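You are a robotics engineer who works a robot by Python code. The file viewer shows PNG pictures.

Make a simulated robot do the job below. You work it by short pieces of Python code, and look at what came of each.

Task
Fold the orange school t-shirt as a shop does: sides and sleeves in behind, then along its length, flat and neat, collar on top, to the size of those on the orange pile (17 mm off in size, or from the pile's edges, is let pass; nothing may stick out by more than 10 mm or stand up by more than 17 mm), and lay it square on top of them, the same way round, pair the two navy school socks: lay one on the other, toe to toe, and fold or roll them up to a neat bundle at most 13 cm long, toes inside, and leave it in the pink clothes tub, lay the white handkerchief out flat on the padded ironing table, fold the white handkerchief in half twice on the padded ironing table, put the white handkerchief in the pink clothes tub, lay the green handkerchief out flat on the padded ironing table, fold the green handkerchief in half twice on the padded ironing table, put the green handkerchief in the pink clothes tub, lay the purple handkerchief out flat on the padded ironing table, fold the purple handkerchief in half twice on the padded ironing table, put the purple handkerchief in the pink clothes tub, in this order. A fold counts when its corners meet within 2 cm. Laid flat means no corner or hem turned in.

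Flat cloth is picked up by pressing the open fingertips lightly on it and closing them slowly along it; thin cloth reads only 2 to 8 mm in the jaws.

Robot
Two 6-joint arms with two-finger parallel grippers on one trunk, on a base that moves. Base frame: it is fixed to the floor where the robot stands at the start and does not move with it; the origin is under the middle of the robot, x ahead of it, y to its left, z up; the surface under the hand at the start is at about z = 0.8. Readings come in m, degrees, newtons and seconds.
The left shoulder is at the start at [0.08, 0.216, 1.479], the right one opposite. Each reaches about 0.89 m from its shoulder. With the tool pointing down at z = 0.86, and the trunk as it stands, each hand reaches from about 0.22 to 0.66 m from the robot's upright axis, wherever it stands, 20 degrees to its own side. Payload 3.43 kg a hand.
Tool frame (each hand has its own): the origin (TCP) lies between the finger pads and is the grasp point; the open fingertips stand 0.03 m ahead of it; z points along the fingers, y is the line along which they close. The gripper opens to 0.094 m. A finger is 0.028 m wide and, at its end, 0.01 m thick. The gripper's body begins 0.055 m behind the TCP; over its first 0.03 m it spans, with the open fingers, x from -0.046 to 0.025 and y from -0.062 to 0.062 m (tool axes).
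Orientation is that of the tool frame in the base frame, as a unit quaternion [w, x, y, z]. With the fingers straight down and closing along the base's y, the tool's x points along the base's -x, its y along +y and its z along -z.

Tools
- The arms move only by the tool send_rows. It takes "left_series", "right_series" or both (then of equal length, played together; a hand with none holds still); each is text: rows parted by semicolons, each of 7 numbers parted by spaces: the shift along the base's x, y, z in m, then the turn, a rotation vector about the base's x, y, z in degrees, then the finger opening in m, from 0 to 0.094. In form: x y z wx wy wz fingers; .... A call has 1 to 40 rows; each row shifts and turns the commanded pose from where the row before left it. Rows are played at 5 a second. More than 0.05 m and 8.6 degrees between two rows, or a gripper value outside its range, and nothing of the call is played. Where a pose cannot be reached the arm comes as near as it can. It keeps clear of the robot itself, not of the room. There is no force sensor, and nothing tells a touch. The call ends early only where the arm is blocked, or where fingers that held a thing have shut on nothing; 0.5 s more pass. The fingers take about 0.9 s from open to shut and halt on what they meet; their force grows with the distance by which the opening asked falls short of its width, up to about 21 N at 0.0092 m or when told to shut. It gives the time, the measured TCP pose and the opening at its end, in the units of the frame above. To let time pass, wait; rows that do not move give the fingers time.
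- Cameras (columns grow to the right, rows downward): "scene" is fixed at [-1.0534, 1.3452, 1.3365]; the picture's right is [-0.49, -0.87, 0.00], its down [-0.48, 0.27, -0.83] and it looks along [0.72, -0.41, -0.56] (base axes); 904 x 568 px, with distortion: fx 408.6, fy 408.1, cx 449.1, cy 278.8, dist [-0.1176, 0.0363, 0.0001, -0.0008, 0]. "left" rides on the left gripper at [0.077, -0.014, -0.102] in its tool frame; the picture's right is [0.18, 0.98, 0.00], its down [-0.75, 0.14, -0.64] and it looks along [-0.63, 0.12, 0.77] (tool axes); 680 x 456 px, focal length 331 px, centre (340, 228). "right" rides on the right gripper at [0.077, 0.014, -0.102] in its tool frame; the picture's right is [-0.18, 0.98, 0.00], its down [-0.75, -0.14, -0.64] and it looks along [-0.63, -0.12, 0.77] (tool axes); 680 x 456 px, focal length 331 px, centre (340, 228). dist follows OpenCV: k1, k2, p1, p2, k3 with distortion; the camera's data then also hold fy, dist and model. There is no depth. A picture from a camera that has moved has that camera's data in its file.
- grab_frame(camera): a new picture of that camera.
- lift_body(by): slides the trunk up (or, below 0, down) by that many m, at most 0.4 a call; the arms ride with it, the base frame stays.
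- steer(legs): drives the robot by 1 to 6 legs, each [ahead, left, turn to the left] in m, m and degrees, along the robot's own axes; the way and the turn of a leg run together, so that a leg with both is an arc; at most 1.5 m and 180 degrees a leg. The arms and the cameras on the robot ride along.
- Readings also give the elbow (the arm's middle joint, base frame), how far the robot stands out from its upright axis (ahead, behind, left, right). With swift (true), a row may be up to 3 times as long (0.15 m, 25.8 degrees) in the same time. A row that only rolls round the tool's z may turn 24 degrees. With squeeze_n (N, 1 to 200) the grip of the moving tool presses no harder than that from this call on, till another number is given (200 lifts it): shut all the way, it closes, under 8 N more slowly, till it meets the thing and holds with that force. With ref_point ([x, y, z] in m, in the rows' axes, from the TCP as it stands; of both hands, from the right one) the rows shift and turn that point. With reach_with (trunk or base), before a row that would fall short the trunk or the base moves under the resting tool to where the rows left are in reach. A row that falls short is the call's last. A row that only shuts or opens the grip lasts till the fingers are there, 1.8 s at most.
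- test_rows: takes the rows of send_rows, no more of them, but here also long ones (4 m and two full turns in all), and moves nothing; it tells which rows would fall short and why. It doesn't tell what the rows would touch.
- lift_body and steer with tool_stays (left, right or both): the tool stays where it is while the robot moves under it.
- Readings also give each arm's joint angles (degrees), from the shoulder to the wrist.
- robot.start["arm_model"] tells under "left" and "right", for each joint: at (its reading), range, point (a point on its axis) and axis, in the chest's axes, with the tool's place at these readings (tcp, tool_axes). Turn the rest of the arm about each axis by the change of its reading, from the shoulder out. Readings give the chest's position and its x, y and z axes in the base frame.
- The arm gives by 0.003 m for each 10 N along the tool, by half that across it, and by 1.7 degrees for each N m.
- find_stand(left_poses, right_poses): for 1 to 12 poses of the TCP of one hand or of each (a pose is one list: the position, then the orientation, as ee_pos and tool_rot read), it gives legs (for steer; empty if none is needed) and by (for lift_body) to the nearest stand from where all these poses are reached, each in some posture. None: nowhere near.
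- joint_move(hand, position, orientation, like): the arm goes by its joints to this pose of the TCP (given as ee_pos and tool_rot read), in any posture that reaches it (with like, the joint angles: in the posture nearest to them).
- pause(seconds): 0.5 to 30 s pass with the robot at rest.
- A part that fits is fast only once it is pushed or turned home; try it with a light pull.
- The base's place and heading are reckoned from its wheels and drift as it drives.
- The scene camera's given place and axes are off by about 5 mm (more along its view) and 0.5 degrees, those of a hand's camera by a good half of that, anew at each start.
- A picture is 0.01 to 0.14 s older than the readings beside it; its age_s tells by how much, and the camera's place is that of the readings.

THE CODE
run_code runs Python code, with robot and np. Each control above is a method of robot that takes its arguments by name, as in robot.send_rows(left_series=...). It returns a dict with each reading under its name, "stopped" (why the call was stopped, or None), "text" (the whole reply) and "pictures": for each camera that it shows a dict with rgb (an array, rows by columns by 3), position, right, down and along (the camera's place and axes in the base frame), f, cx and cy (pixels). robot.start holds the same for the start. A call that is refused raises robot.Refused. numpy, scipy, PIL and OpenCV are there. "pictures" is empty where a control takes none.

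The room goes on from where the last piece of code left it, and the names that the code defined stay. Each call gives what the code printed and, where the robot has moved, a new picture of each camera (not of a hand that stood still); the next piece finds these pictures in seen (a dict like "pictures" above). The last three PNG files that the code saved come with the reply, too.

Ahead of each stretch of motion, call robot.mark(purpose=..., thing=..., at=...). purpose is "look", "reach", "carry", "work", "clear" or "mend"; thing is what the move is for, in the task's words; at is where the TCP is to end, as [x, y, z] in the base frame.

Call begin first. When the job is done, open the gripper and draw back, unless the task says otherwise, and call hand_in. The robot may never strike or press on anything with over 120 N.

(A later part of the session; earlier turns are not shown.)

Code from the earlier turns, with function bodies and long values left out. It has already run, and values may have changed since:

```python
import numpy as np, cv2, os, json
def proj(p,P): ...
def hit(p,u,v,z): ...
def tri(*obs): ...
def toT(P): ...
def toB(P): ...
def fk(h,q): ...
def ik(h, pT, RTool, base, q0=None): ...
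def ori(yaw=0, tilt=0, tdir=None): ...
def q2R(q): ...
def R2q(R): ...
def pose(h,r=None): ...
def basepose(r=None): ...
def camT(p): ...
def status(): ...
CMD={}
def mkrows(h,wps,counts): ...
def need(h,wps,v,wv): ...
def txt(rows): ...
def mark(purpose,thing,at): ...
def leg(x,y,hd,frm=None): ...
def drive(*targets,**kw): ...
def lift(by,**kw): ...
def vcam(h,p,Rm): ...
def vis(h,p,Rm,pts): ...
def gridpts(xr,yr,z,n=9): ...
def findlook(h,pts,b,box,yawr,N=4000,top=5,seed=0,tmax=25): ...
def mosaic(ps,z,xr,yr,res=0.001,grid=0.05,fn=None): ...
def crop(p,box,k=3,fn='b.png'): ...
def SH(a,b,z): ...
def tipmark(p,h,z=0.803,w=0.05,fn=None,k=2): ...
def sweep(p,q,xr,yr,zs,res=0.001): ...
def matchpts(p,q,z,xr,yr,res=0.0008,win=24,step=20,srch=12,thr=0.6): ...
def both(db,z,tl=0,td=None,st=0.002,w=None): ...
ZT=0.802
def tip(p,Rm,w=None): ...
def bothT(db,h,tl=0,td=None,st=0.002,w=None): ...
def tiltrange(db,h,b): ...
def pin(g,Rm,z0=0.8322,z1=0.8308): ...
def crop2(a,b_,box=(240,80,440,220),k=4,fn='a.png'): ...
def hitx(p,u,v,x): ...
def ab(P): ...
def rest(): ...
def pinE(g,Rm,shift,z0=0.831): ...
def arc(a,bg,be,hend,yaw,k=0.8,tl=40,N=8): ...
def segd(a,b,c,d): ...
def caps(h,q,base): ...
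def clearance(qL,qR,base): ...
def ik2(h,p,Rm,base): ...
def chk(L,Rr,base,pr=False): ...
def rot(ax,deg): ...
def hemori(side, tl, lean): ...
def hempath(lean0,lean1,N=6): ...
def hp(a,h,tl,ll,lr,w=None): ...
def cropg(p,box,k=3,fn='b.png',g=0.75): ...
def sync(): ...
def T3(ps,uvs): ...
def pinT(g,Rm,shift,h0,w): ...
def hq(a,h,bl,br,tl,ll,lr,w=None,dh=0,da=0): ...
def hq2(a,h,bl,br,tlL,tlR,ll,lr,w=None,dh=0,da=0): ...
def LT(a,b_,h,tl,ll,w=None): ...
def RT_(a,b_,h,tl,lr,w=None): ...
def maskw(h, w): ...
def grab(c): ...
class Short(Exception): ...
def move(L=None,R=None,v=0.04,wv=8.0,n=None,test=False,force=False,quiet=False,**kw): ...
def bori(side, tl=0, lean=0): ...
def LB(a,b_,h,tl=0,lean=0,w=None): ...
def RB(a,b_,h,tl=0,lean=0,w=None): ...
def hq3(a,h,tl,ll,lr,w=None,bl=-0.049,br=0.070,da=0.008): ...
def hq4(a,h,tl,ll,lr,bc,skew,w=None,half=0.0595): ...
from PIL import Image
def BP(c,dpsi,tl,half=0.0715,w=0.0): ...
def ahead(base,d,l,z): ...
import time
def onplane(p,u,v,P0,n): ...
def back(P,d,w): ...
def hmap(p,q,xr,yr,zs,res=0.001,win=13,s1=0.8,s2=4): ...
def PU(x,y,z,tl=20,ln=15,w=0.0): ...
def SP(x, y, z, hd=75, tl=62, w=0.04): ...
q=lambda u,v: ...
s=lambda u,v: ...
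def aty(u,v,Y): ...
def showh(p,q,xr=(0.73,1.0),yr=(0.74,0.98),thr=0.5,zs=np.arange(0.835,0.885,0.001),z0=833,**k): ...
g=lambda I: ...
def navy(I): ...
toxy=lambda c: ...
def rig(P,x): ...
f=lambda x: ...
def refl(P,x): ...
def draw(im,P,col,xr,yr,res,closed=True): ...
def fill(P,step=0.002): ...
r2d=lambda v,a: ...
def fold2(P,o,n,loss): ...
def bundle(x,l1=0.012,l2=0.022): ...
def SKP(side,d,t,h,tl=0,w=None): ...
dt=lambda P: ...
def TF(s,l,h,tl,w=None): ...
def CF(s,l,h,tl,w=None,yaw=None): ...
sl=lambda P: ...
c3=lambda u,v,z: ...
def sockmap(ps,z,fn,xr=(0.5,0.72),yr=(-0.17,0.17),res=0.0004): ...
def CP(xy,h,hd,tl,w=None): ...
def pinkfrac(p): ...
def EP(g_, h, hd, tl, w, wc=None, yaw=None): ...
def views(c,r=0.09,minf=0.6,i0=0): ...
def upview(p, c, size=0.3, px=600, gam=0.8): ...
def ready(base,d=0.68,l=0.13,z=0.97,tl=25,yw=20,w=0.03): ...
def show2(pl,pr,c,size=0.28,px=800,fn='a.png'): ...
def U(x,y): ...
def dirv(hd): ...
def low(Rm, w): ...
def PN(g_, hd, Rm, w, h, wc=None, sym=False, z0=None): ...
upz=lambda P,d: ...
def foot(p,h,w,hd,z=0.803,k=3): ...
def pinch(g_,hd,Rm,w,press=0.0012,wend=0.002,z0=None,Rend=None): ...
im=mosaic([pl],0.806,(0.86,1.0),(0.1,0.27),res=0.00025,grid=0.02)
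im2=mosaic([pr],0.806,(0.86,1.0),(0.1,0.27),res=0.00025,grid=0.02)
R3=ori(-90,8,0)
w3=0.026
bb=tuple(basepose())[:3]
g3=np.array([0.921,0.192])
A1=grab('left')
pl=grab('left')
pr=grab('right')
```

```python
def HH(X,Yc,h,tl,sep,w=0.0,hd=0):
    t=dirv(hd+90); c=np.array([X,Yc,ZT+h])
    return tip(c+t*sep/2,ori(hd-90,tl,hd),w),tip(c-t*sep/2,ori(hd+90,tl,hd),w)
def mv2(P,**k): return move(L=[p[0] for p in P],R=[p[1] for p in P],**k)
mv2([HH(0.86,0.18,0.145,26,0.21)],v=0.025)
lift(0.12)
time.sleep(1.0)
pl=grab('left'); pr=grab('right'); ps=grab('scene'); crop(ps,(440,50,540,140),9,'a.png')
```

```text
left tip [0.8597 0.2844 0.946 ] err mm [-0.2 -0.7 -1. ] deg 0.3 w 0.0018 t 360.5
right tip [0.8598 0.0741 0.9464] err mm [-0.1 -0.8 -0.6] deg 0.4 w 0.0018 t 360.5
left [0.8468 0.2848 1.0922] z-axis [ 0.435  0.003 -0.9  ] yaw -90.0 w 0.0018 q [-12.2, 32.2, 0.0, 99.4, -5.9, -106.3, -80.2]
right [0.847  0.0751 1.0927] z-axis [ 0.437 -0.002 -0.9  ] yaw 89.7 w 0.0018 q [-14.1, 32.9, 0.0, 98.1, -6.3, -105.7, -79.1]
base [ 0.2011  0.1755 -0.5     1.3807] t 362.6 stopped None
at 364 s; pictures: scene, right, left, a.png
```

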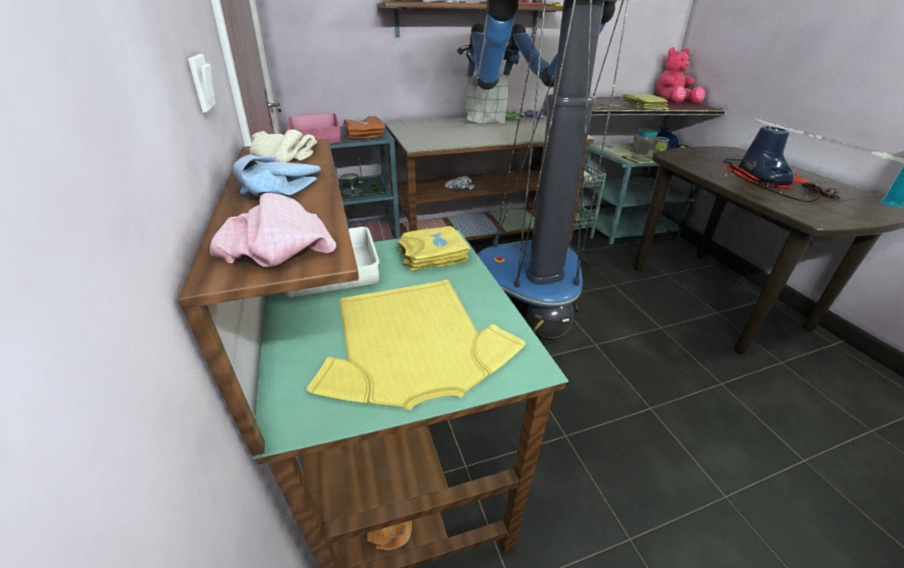

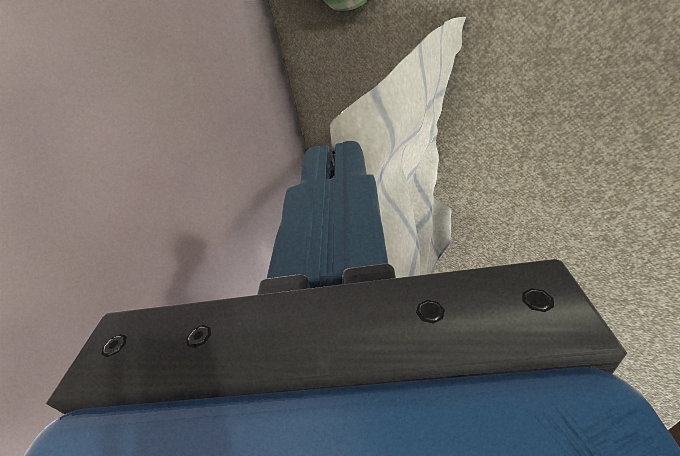

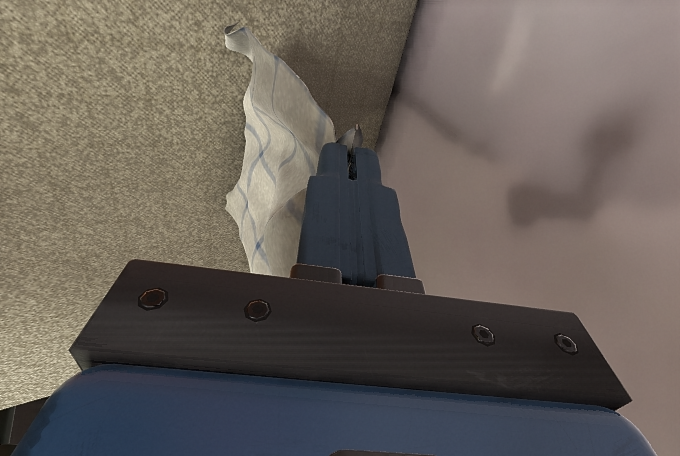

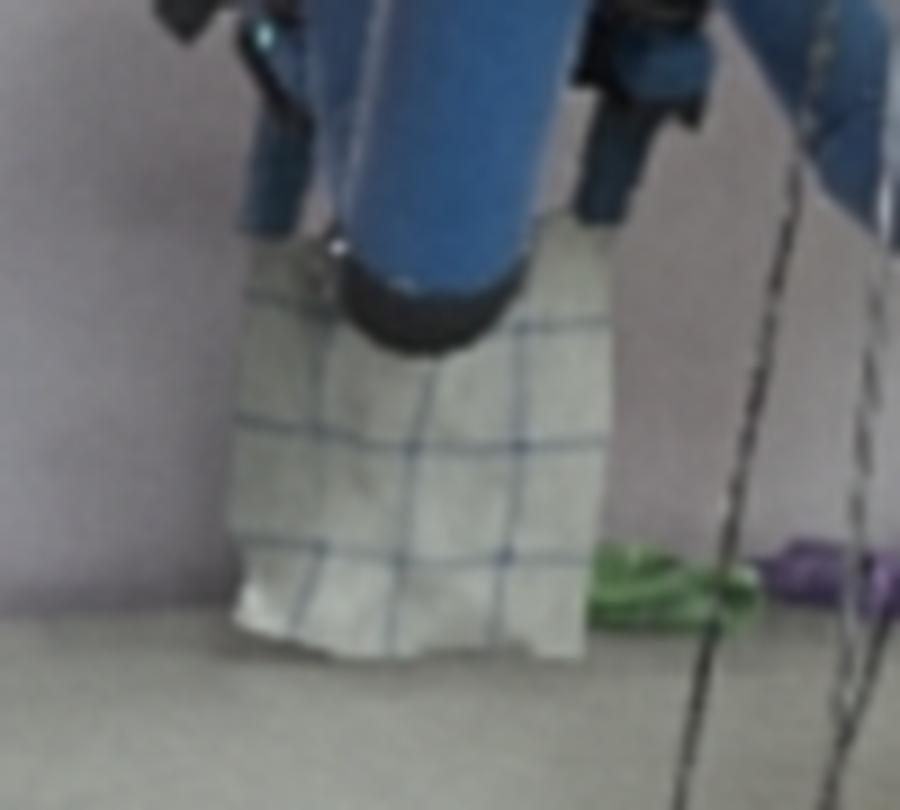

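```python
a=cv2.resize(pl['rgb'][10:250,195:355],None,fx=4,fy=4,interpolation=cv2.INTER_CUBIC); b=cv2.resize(pr['rgb'][10:290,340:490],None,fx=24/7,fy=24/7,interpolation=cv2.INTER_CUBIC)
Image.fromarray(np.hstack([a,b[:960]])).save('a.png')
print(tri((pr,465,17),(pl,226,200)))
for z in (0.835,0.845,0.855): print(z,hit(pl,226,30,z),hit(pl,225,45,z),hit(pl,238,25,z),hit(pl,252,60,z),hit(pl,243,100,z),hit(pr,451,210,z),hit(pr,451,240,z))
```

```text
(array([0.8573, 0.0684, 0.7859]), [array([-1.3,  0.2]), array([-1., -0.])])
0.835 [0.8558 0.2904 0.835 ] [0.8546 0.2783 0.835 ] [0.8663 0.2954 0.835 ] [0.8792 0.2673 0.835 ] [0.8706 0.2286 0.835 ] [0.8552 0.2701 0.835 ] [0.8542 0.3218 0.835 ]
0.845 [0.8539 0.2925 0.845 ] [0.8527 0.2807 0.845 ] [0.8641 0.2973 0.845 ] [0.8766 0.27   0.845 ] [0.8683 0.2325 0.845 ] [0.8533 0.2622 0.845 ] [0.8523 0.3123 0.845 ]
0.855 [0.852  0.2945 0.855 ] [0.8508 0.2831 0.855 ] [0.8618 0.2992 0.855 ] [0.874  0.2728 0.855 ] [0.8659 0.2364 0.855 ] [0.8514 0.2543 0.855 ] [0.8504 0.3029 0.855 ]
at 364 s; pictures: a.png
```

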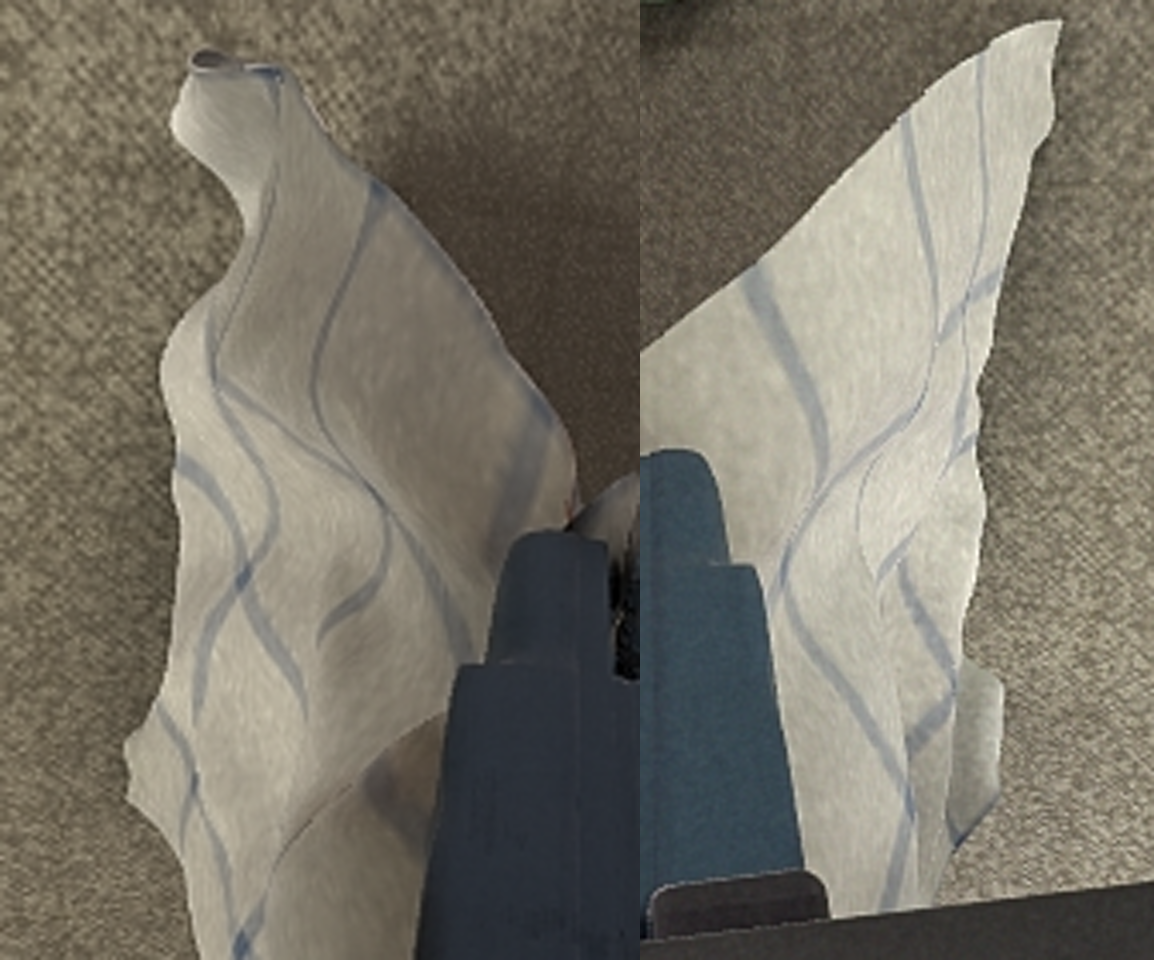

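```python
sync()
def laypath(Xn,Yc,L,sep,X0=None):
    # Xn: where the fingertips end; L: cloth hanging under the tips
    X0=Xn+L+0.05 if X0 is None else X0
    k=L/0.225
    return [HH(X0,Yc,L+0.004,28,sep),HH(X0-0.04,Yc,L-0.006,30,sep),HH(Xn+0.18*k,Yc,0.19*k,33,sep),HH(Xn+0.115*k,Yc,0.14*k,36,sep),HH(Xn+0.06*k,Yc,0.085*k,40,sep),HH(Xn+0.02*k,Yc,0.04*k,44,sep),HH(Xn,Yc,0.016,46,sep)]
LP=laypath(0.62,0.20,0.225,0.21)
mark('work','white handkerchief',LP[-1][0][0])
mv2(LP[:4],v=0.022)
pl=grab('left'); pr=grab('right'); ps=grab('scene'); crop(ps,(440,70,540,150),9,'a.png')
```

```text
left tip [0.7347 0.3047 0.9434] err mm [-0.4 -0.2  1.3] deg 0.4 w 0.0018 t 367.0
right tip [0.7344 0.0948 0.9427] err mm [-0.5 -0.2  0.7] deg 0.3 w 0.0018 t 367.0
at 367 s; pictures: scene, right, left, a.png
```

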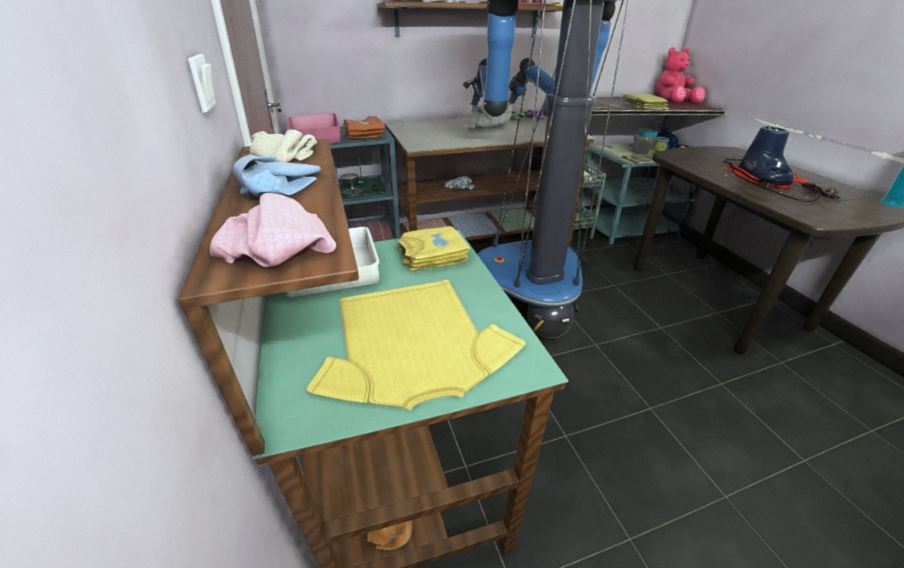

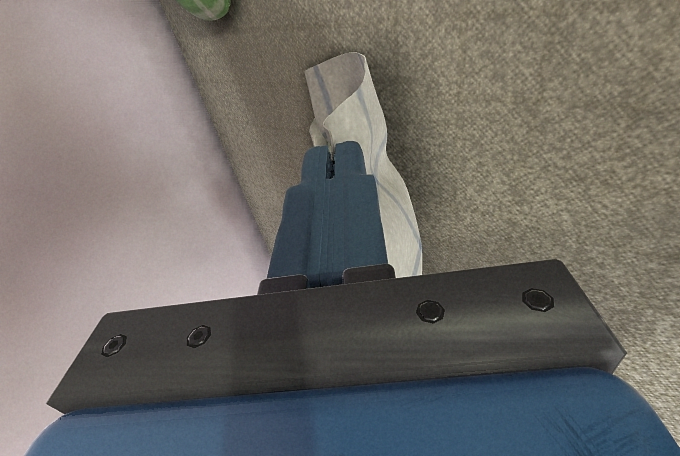

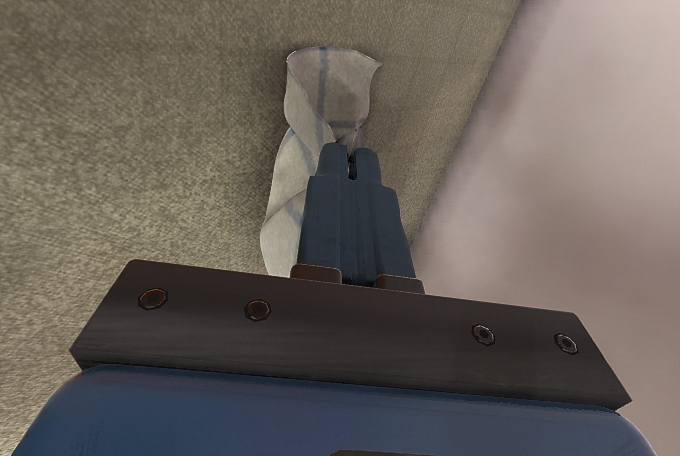

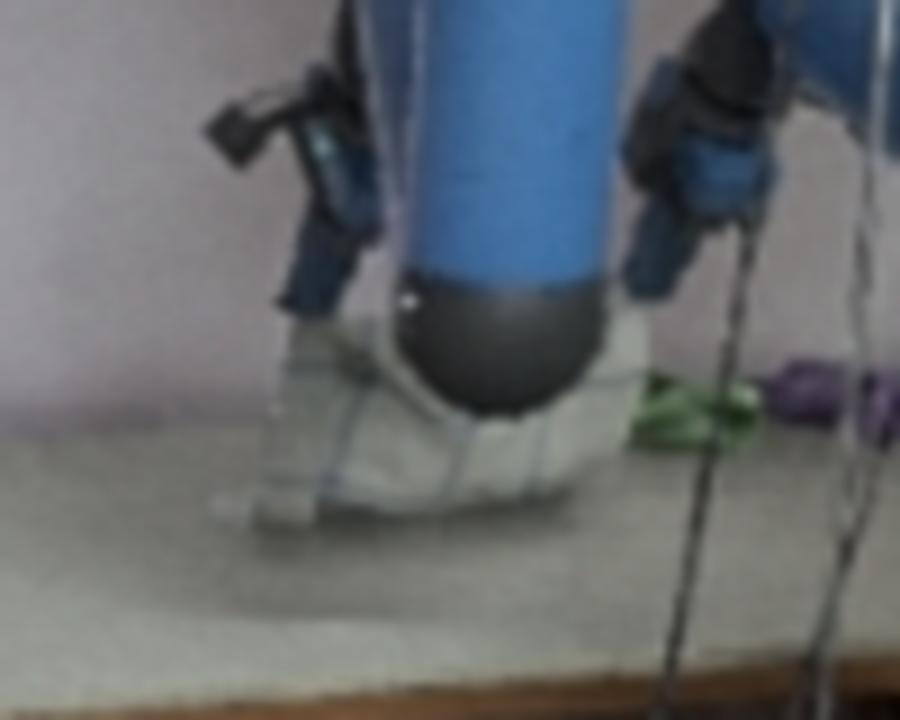

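```python
mv2(LP[4:],v=0.022)
def release(P,d=0.035,w=0.016): return [(back(P[0],0.003,w),back(P[1],0.003,w)),(back(P[0],d,w+0.004),back(P[1],d,w+0.004))]
mark('clear','white handkerchief',(0.66,0.33,0.97))
look=HH(0.66,0.20,0.135,12,0.27,0.026)
mv2(release(LP[-1])+[look],n=[2,3,5])
pl=grab('left'); pr=grab('right')
def two(z,xr,yr,res=0.0005,fn='a.png',gam=1.0):
    Image.fromarray((255*(np.hstack([mosaic([p],z,xr,yr,res=res) for p in (pl,pr)])/255.)**gam).astype(np.uint8)).save(fn)
two(0.804,(0.55,0.92),(0.02,0.38),0.00045)
```

```text
left tip [0.6196 0.3046 0.8192] err mm [-0.5 -0.4  1.2] deg 0.4 w 0.0018 t 369.6
right tip [0.6194 0.0946 0.8193] err mm [-0.6 -0.7  1.3] deg 0.6 w 0.0018 t 369.6
left tip [0.6603 0.3342 0.9377] err mm [ 0.1 -0.8  0.7] deg 0.2 w 0.0269 t 372.5
right tip [0.6592 0.0646 0.9378] err mm [-0.7 -0.4  0.9] deg 0.1 w 0.0267 t 372.5
at 372 s; pictures: scene, right, left, a.png
```

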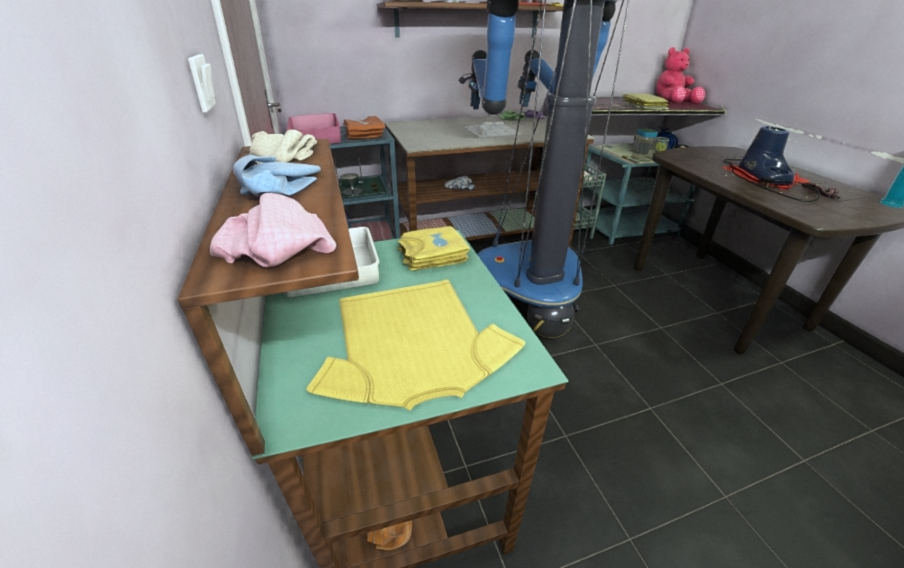

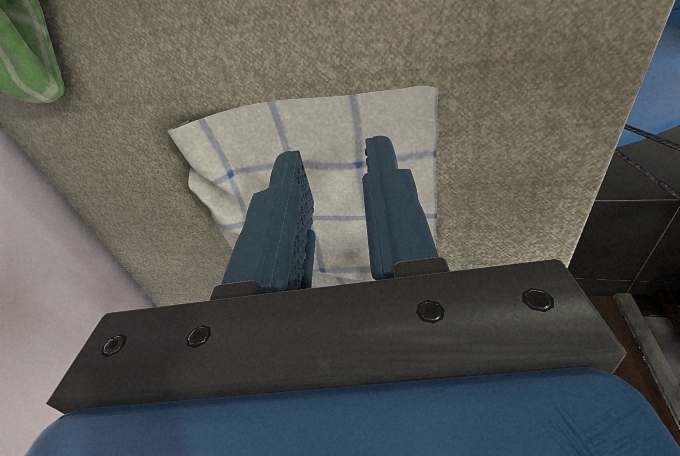

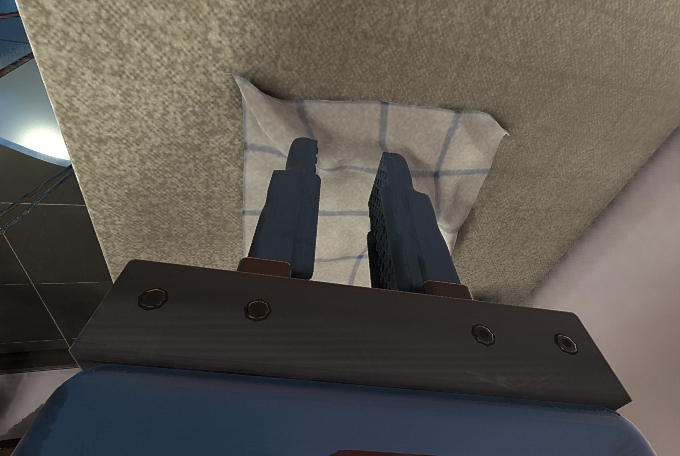

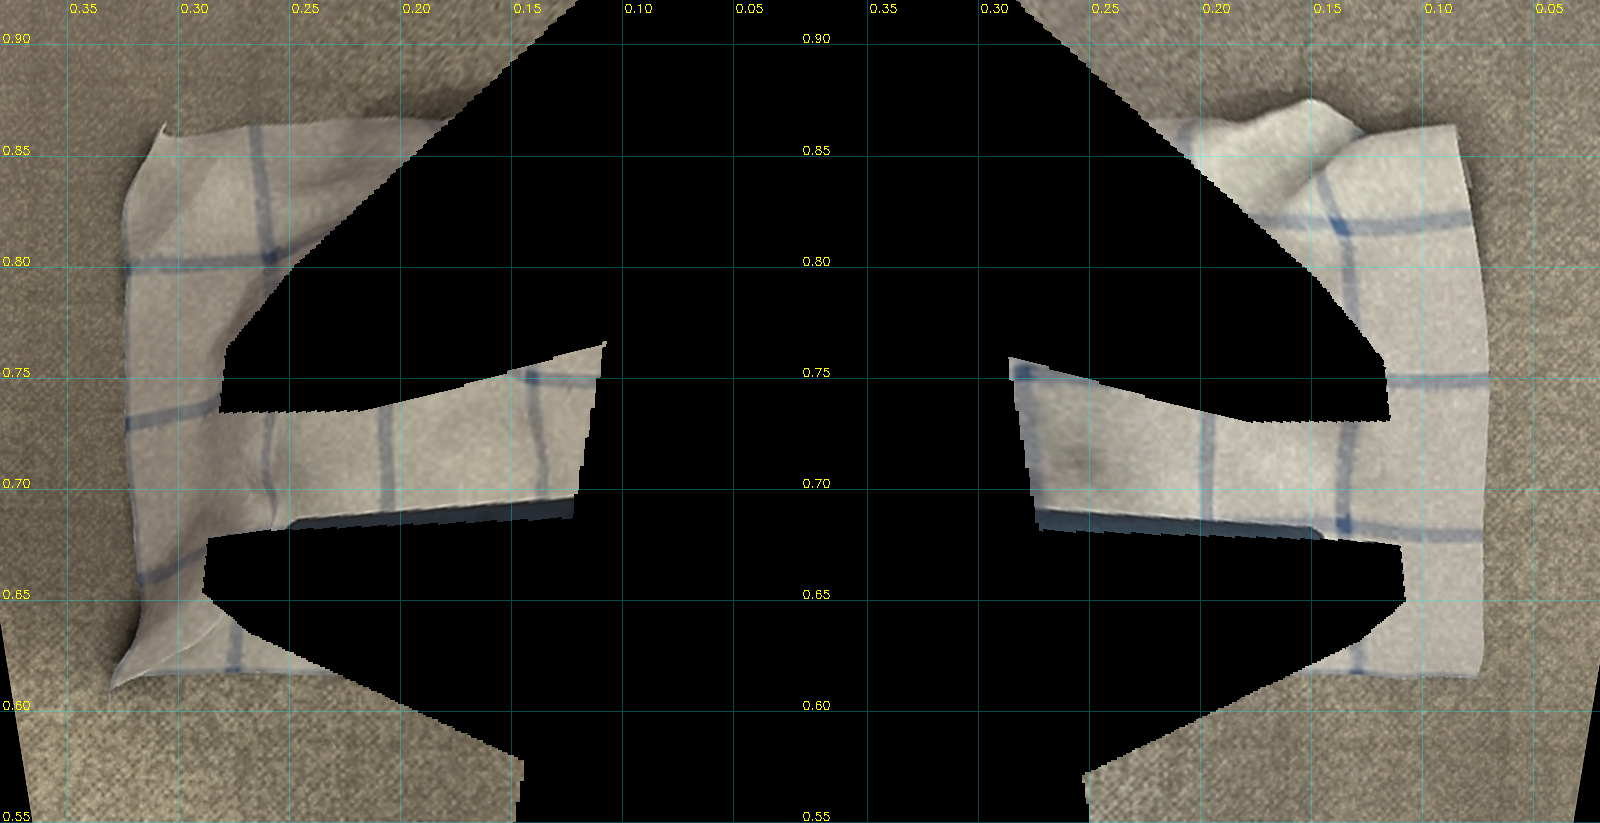

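```python
pl=grab('left'); pr=grab('right'); ps=grab('scene')
status()
two(0.804,(0.52,0.96),(-0.02,0.42),0.0006,'two.png',1.0)
from PIL import Image
Image.fromarray(np.hstack([pl['rgb'],pr['rgb']])).save('raw.png')
```

```text
left [0.6539 0.3342 0.967 ] z-axis [ 0.212  0.    -0.977] yaw -90.0 w 0.0269 q [-9.3, 2.0, 0.0, 122.2, -2.2, -112.1, -81.4]
right [0.6531 0.0646 0.9672] z-axis [ 0.206 -0.    -0.978] yaw 89.9 w 0.0267 q [-18.1, 4.2, 0.0, 119.6, -3.9, -112.4, -74.1]
base [ 0.2008  0.1754 -0.5     1.3807] t 372.5 stopped None
at 372 s; pictures: two.png, raw.png
```

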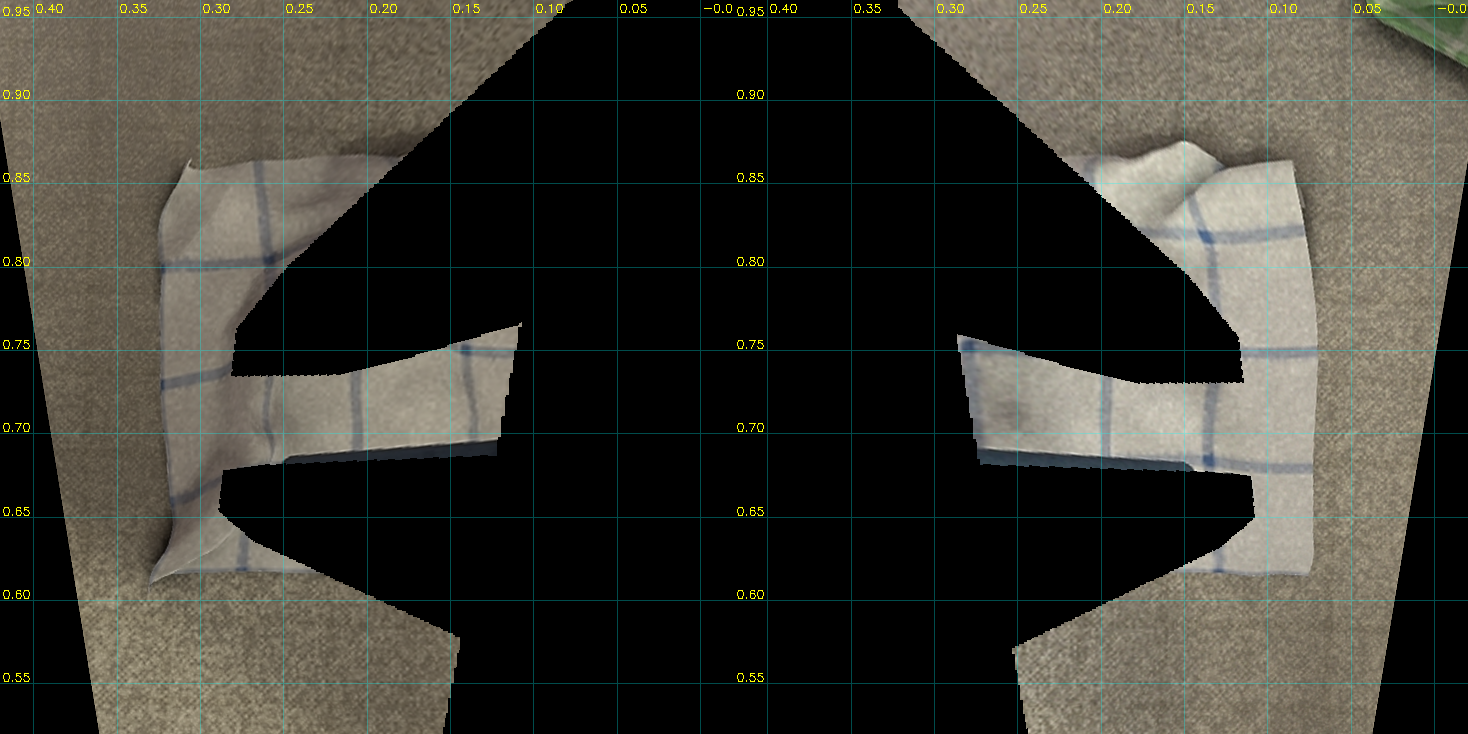

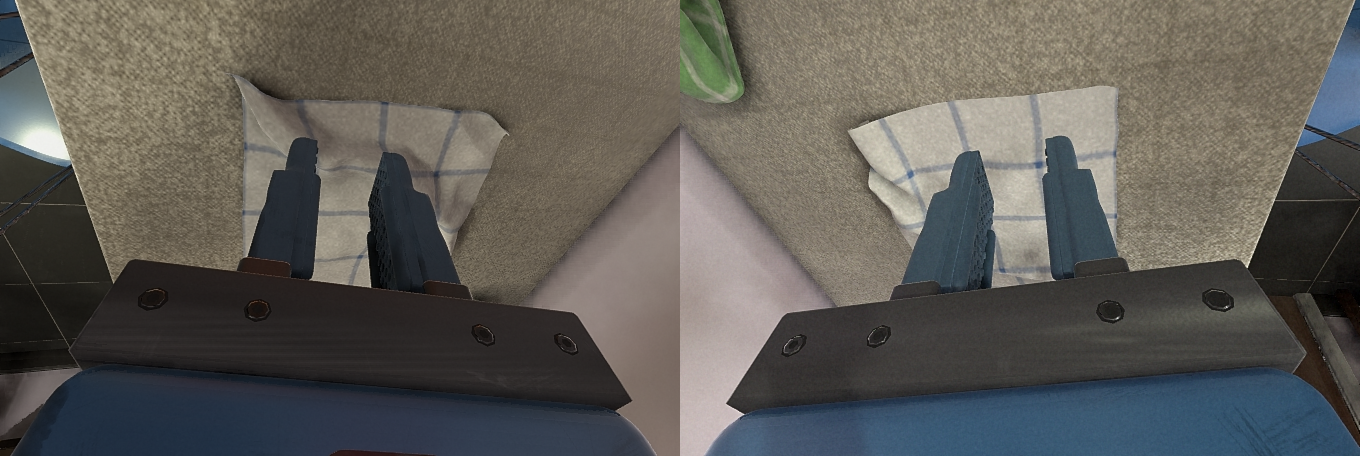

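```python
def up(I,box,s,fn,gam=1.0):
    im=Image.fromarray(I).crop(box); im=im.resize((im.width*s,im.height*s),Image.BICUBIC)
    a=np.asarray(im).astype(float)/255; a=(a**gam*255).clip(0,255).astype(np.uint8); Image.fromarray(a).save(fn)
up(pl['rgb'],(200,50,540,290),4,'a.png',0.8)
up(pr['rgb'],(140,50,480,290),4,'b.png',0.8)
u,v=proj(ps,np.array([0.74,0.2,0.81]))[:2] if True else None
print(u,v)
```

```text
495.2530708393617 128.94836810365288
at 372 s; pictures: a.png, b.png
```

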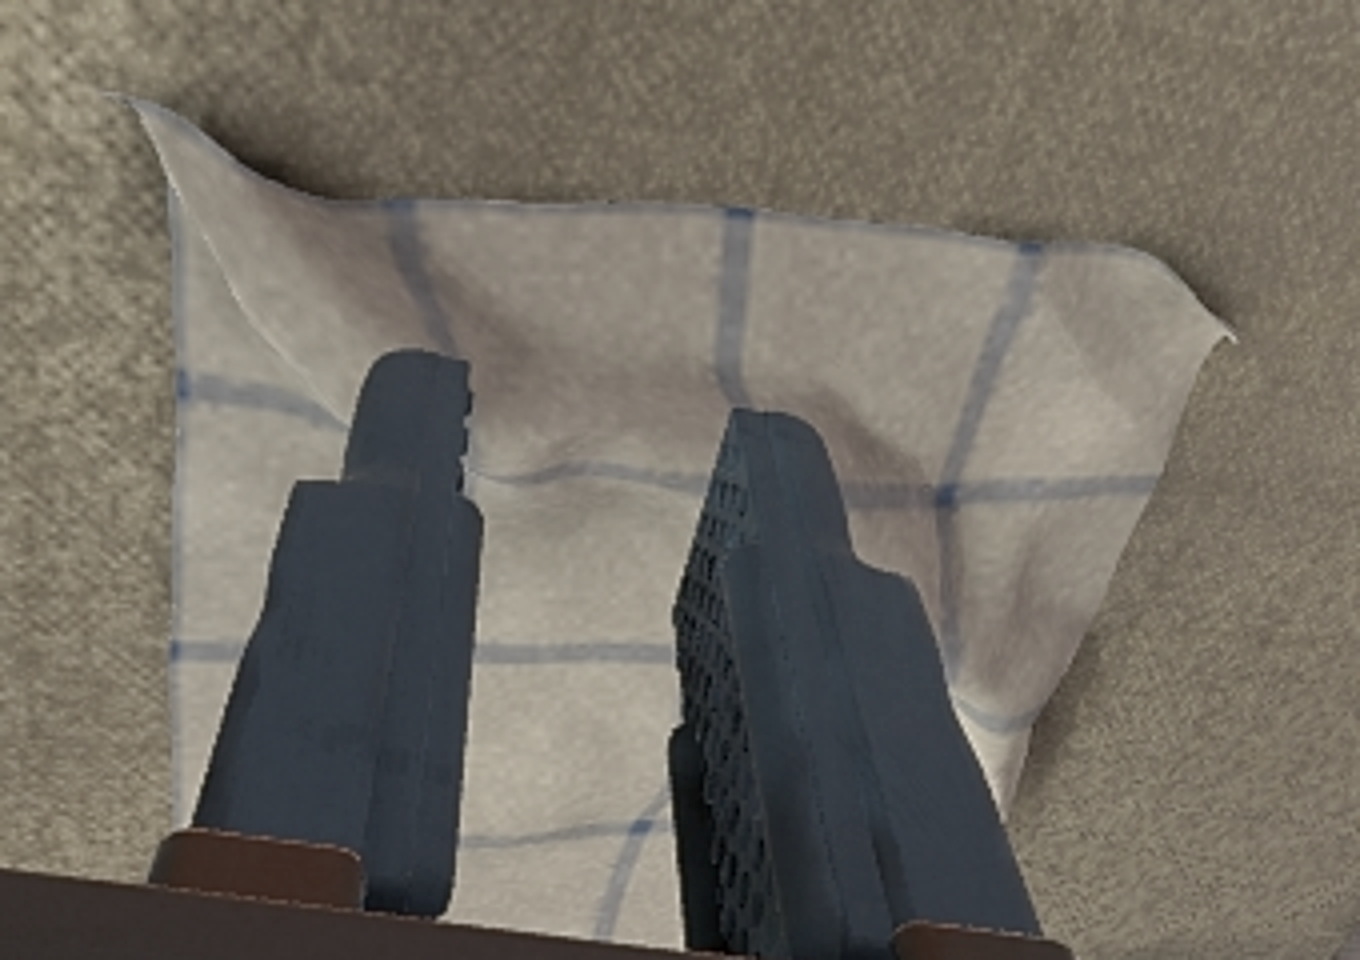

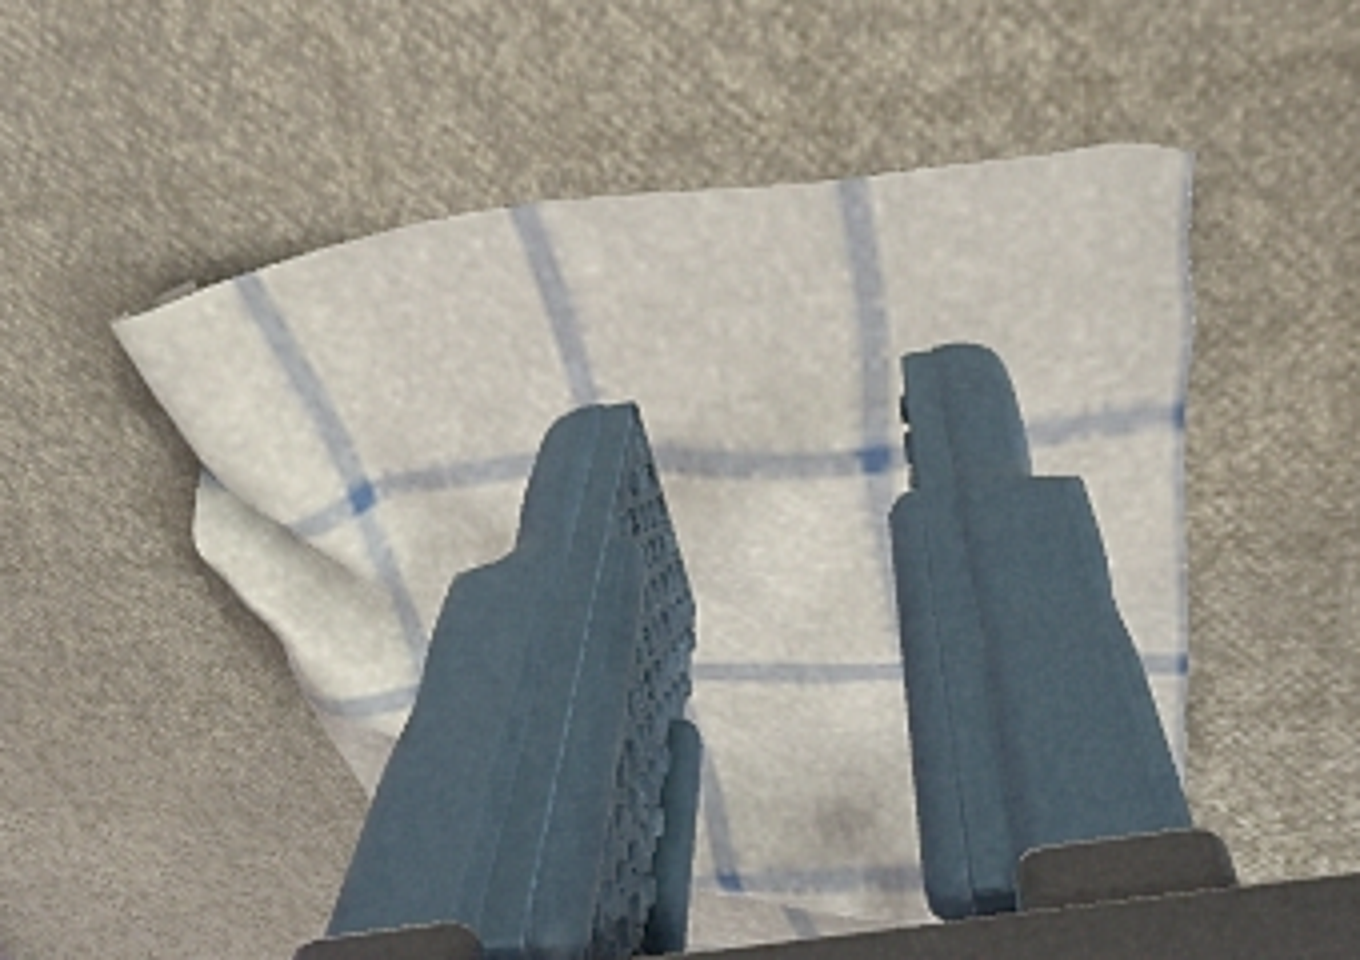

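```python
def avg(cam,n=6):
    ps_=[grab(cam) for _ in range(n)]; p=dict(ps_[0]); p['rgb']=np.mean([q['rgb'].astype(float) for q in ps_],0).round().astype(np.uint8); return p
pl=avg('left'); pr=avg('right'); ps=avg('scene')
cropg(pr,(150,95,270,235),7,'a.png',0.9)
cropg(ps,(450,100,545,160),12,'b.png',0.8)
cropg(pl,(420,90,530,260),6,'c.png',0.7)
```

```text
at 372 s; pictures: a.png, b.png, c.png
```

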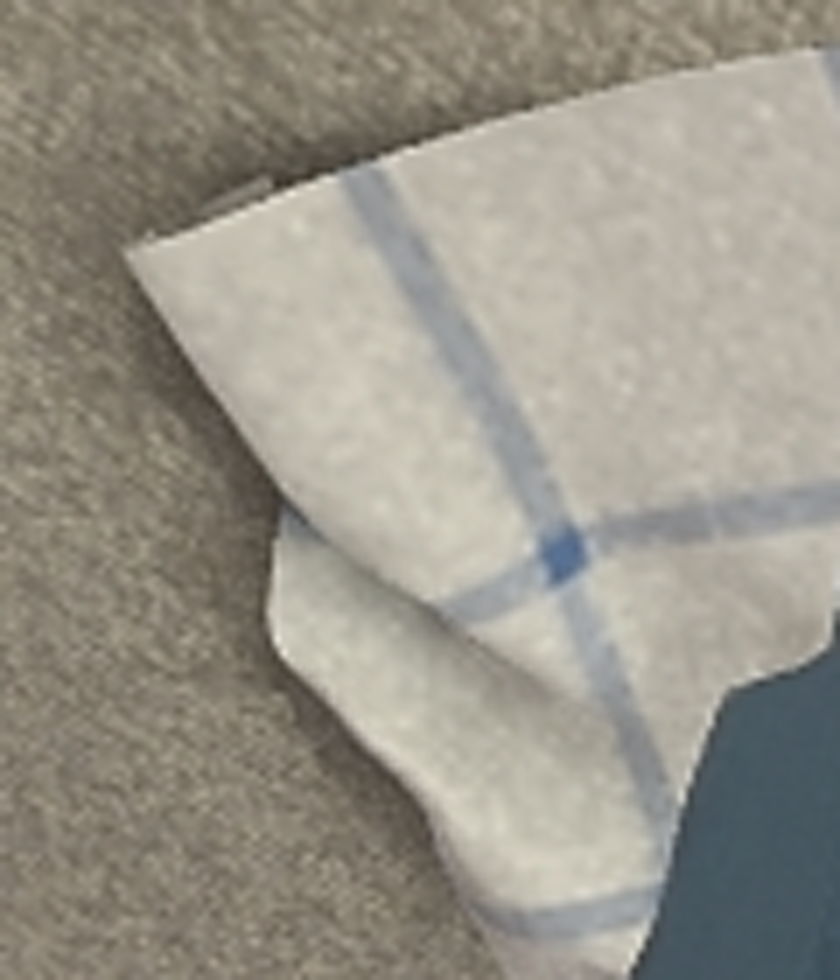

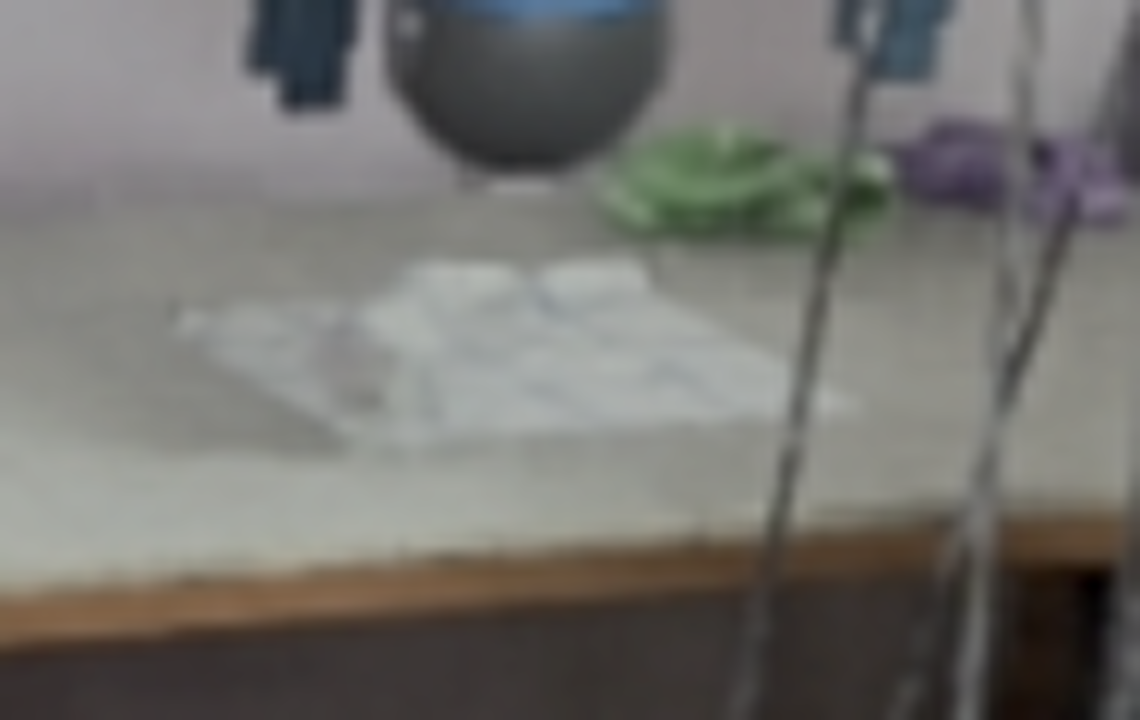

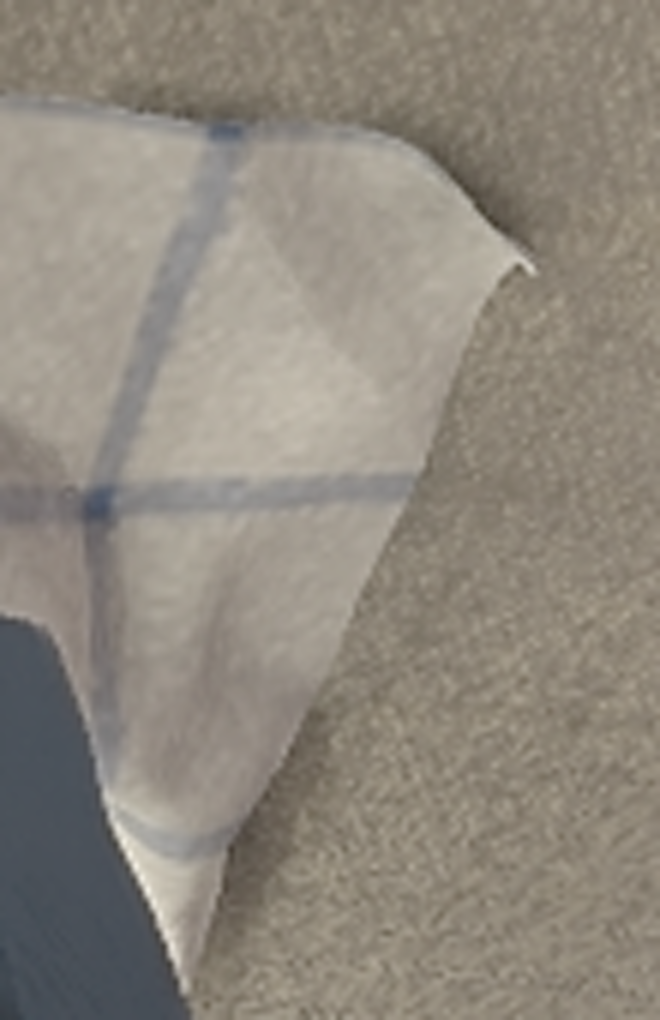

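```python
pl0,pr0=pl,pr
Lh=tip((0.745,0.305,ZT+0.06),ori(-90,0),0.075); Rh=tip((0.868,0.15,ZT+0.06),ori(90,12,0),0.028)
print(chk([Lh],[Rh],(0.201,0.175,-0.5,1.381),True))
mark('mend','white handkerchief: curled corner and ridge',Rh[0])
move(L=[Lh],R=[Rh],v=0.035)
pl=avg('left',3); pr=avg('right',3)
two(0.804,(0.56,0.96),(0.0,0.40),0.0005,'two.png',1.0)
Image.fromarray(np.hstack([pl['rgb'],pr['rgb']])).save('raw.png')
```

```text
[ -10.   19.    0.   86.    0. -105.  -80.] [-20.  39.   0.  53.  -4. -80. -70.] (0, 0, 63)
[(0, 0, 63)]
left tip [0.7448 0.3046 0.8633] err mm [-0.4 -0.5  1.3] deg 0.5 w 0.0749 t 374.4
right tip [0.8671 0.1497 0.8633] err mm [-1.  -0.4  1.3] deg 0.3 w 0.0267 t 374.4
at 374 s; pictures: scene, right, left, two.png, raw.png
```

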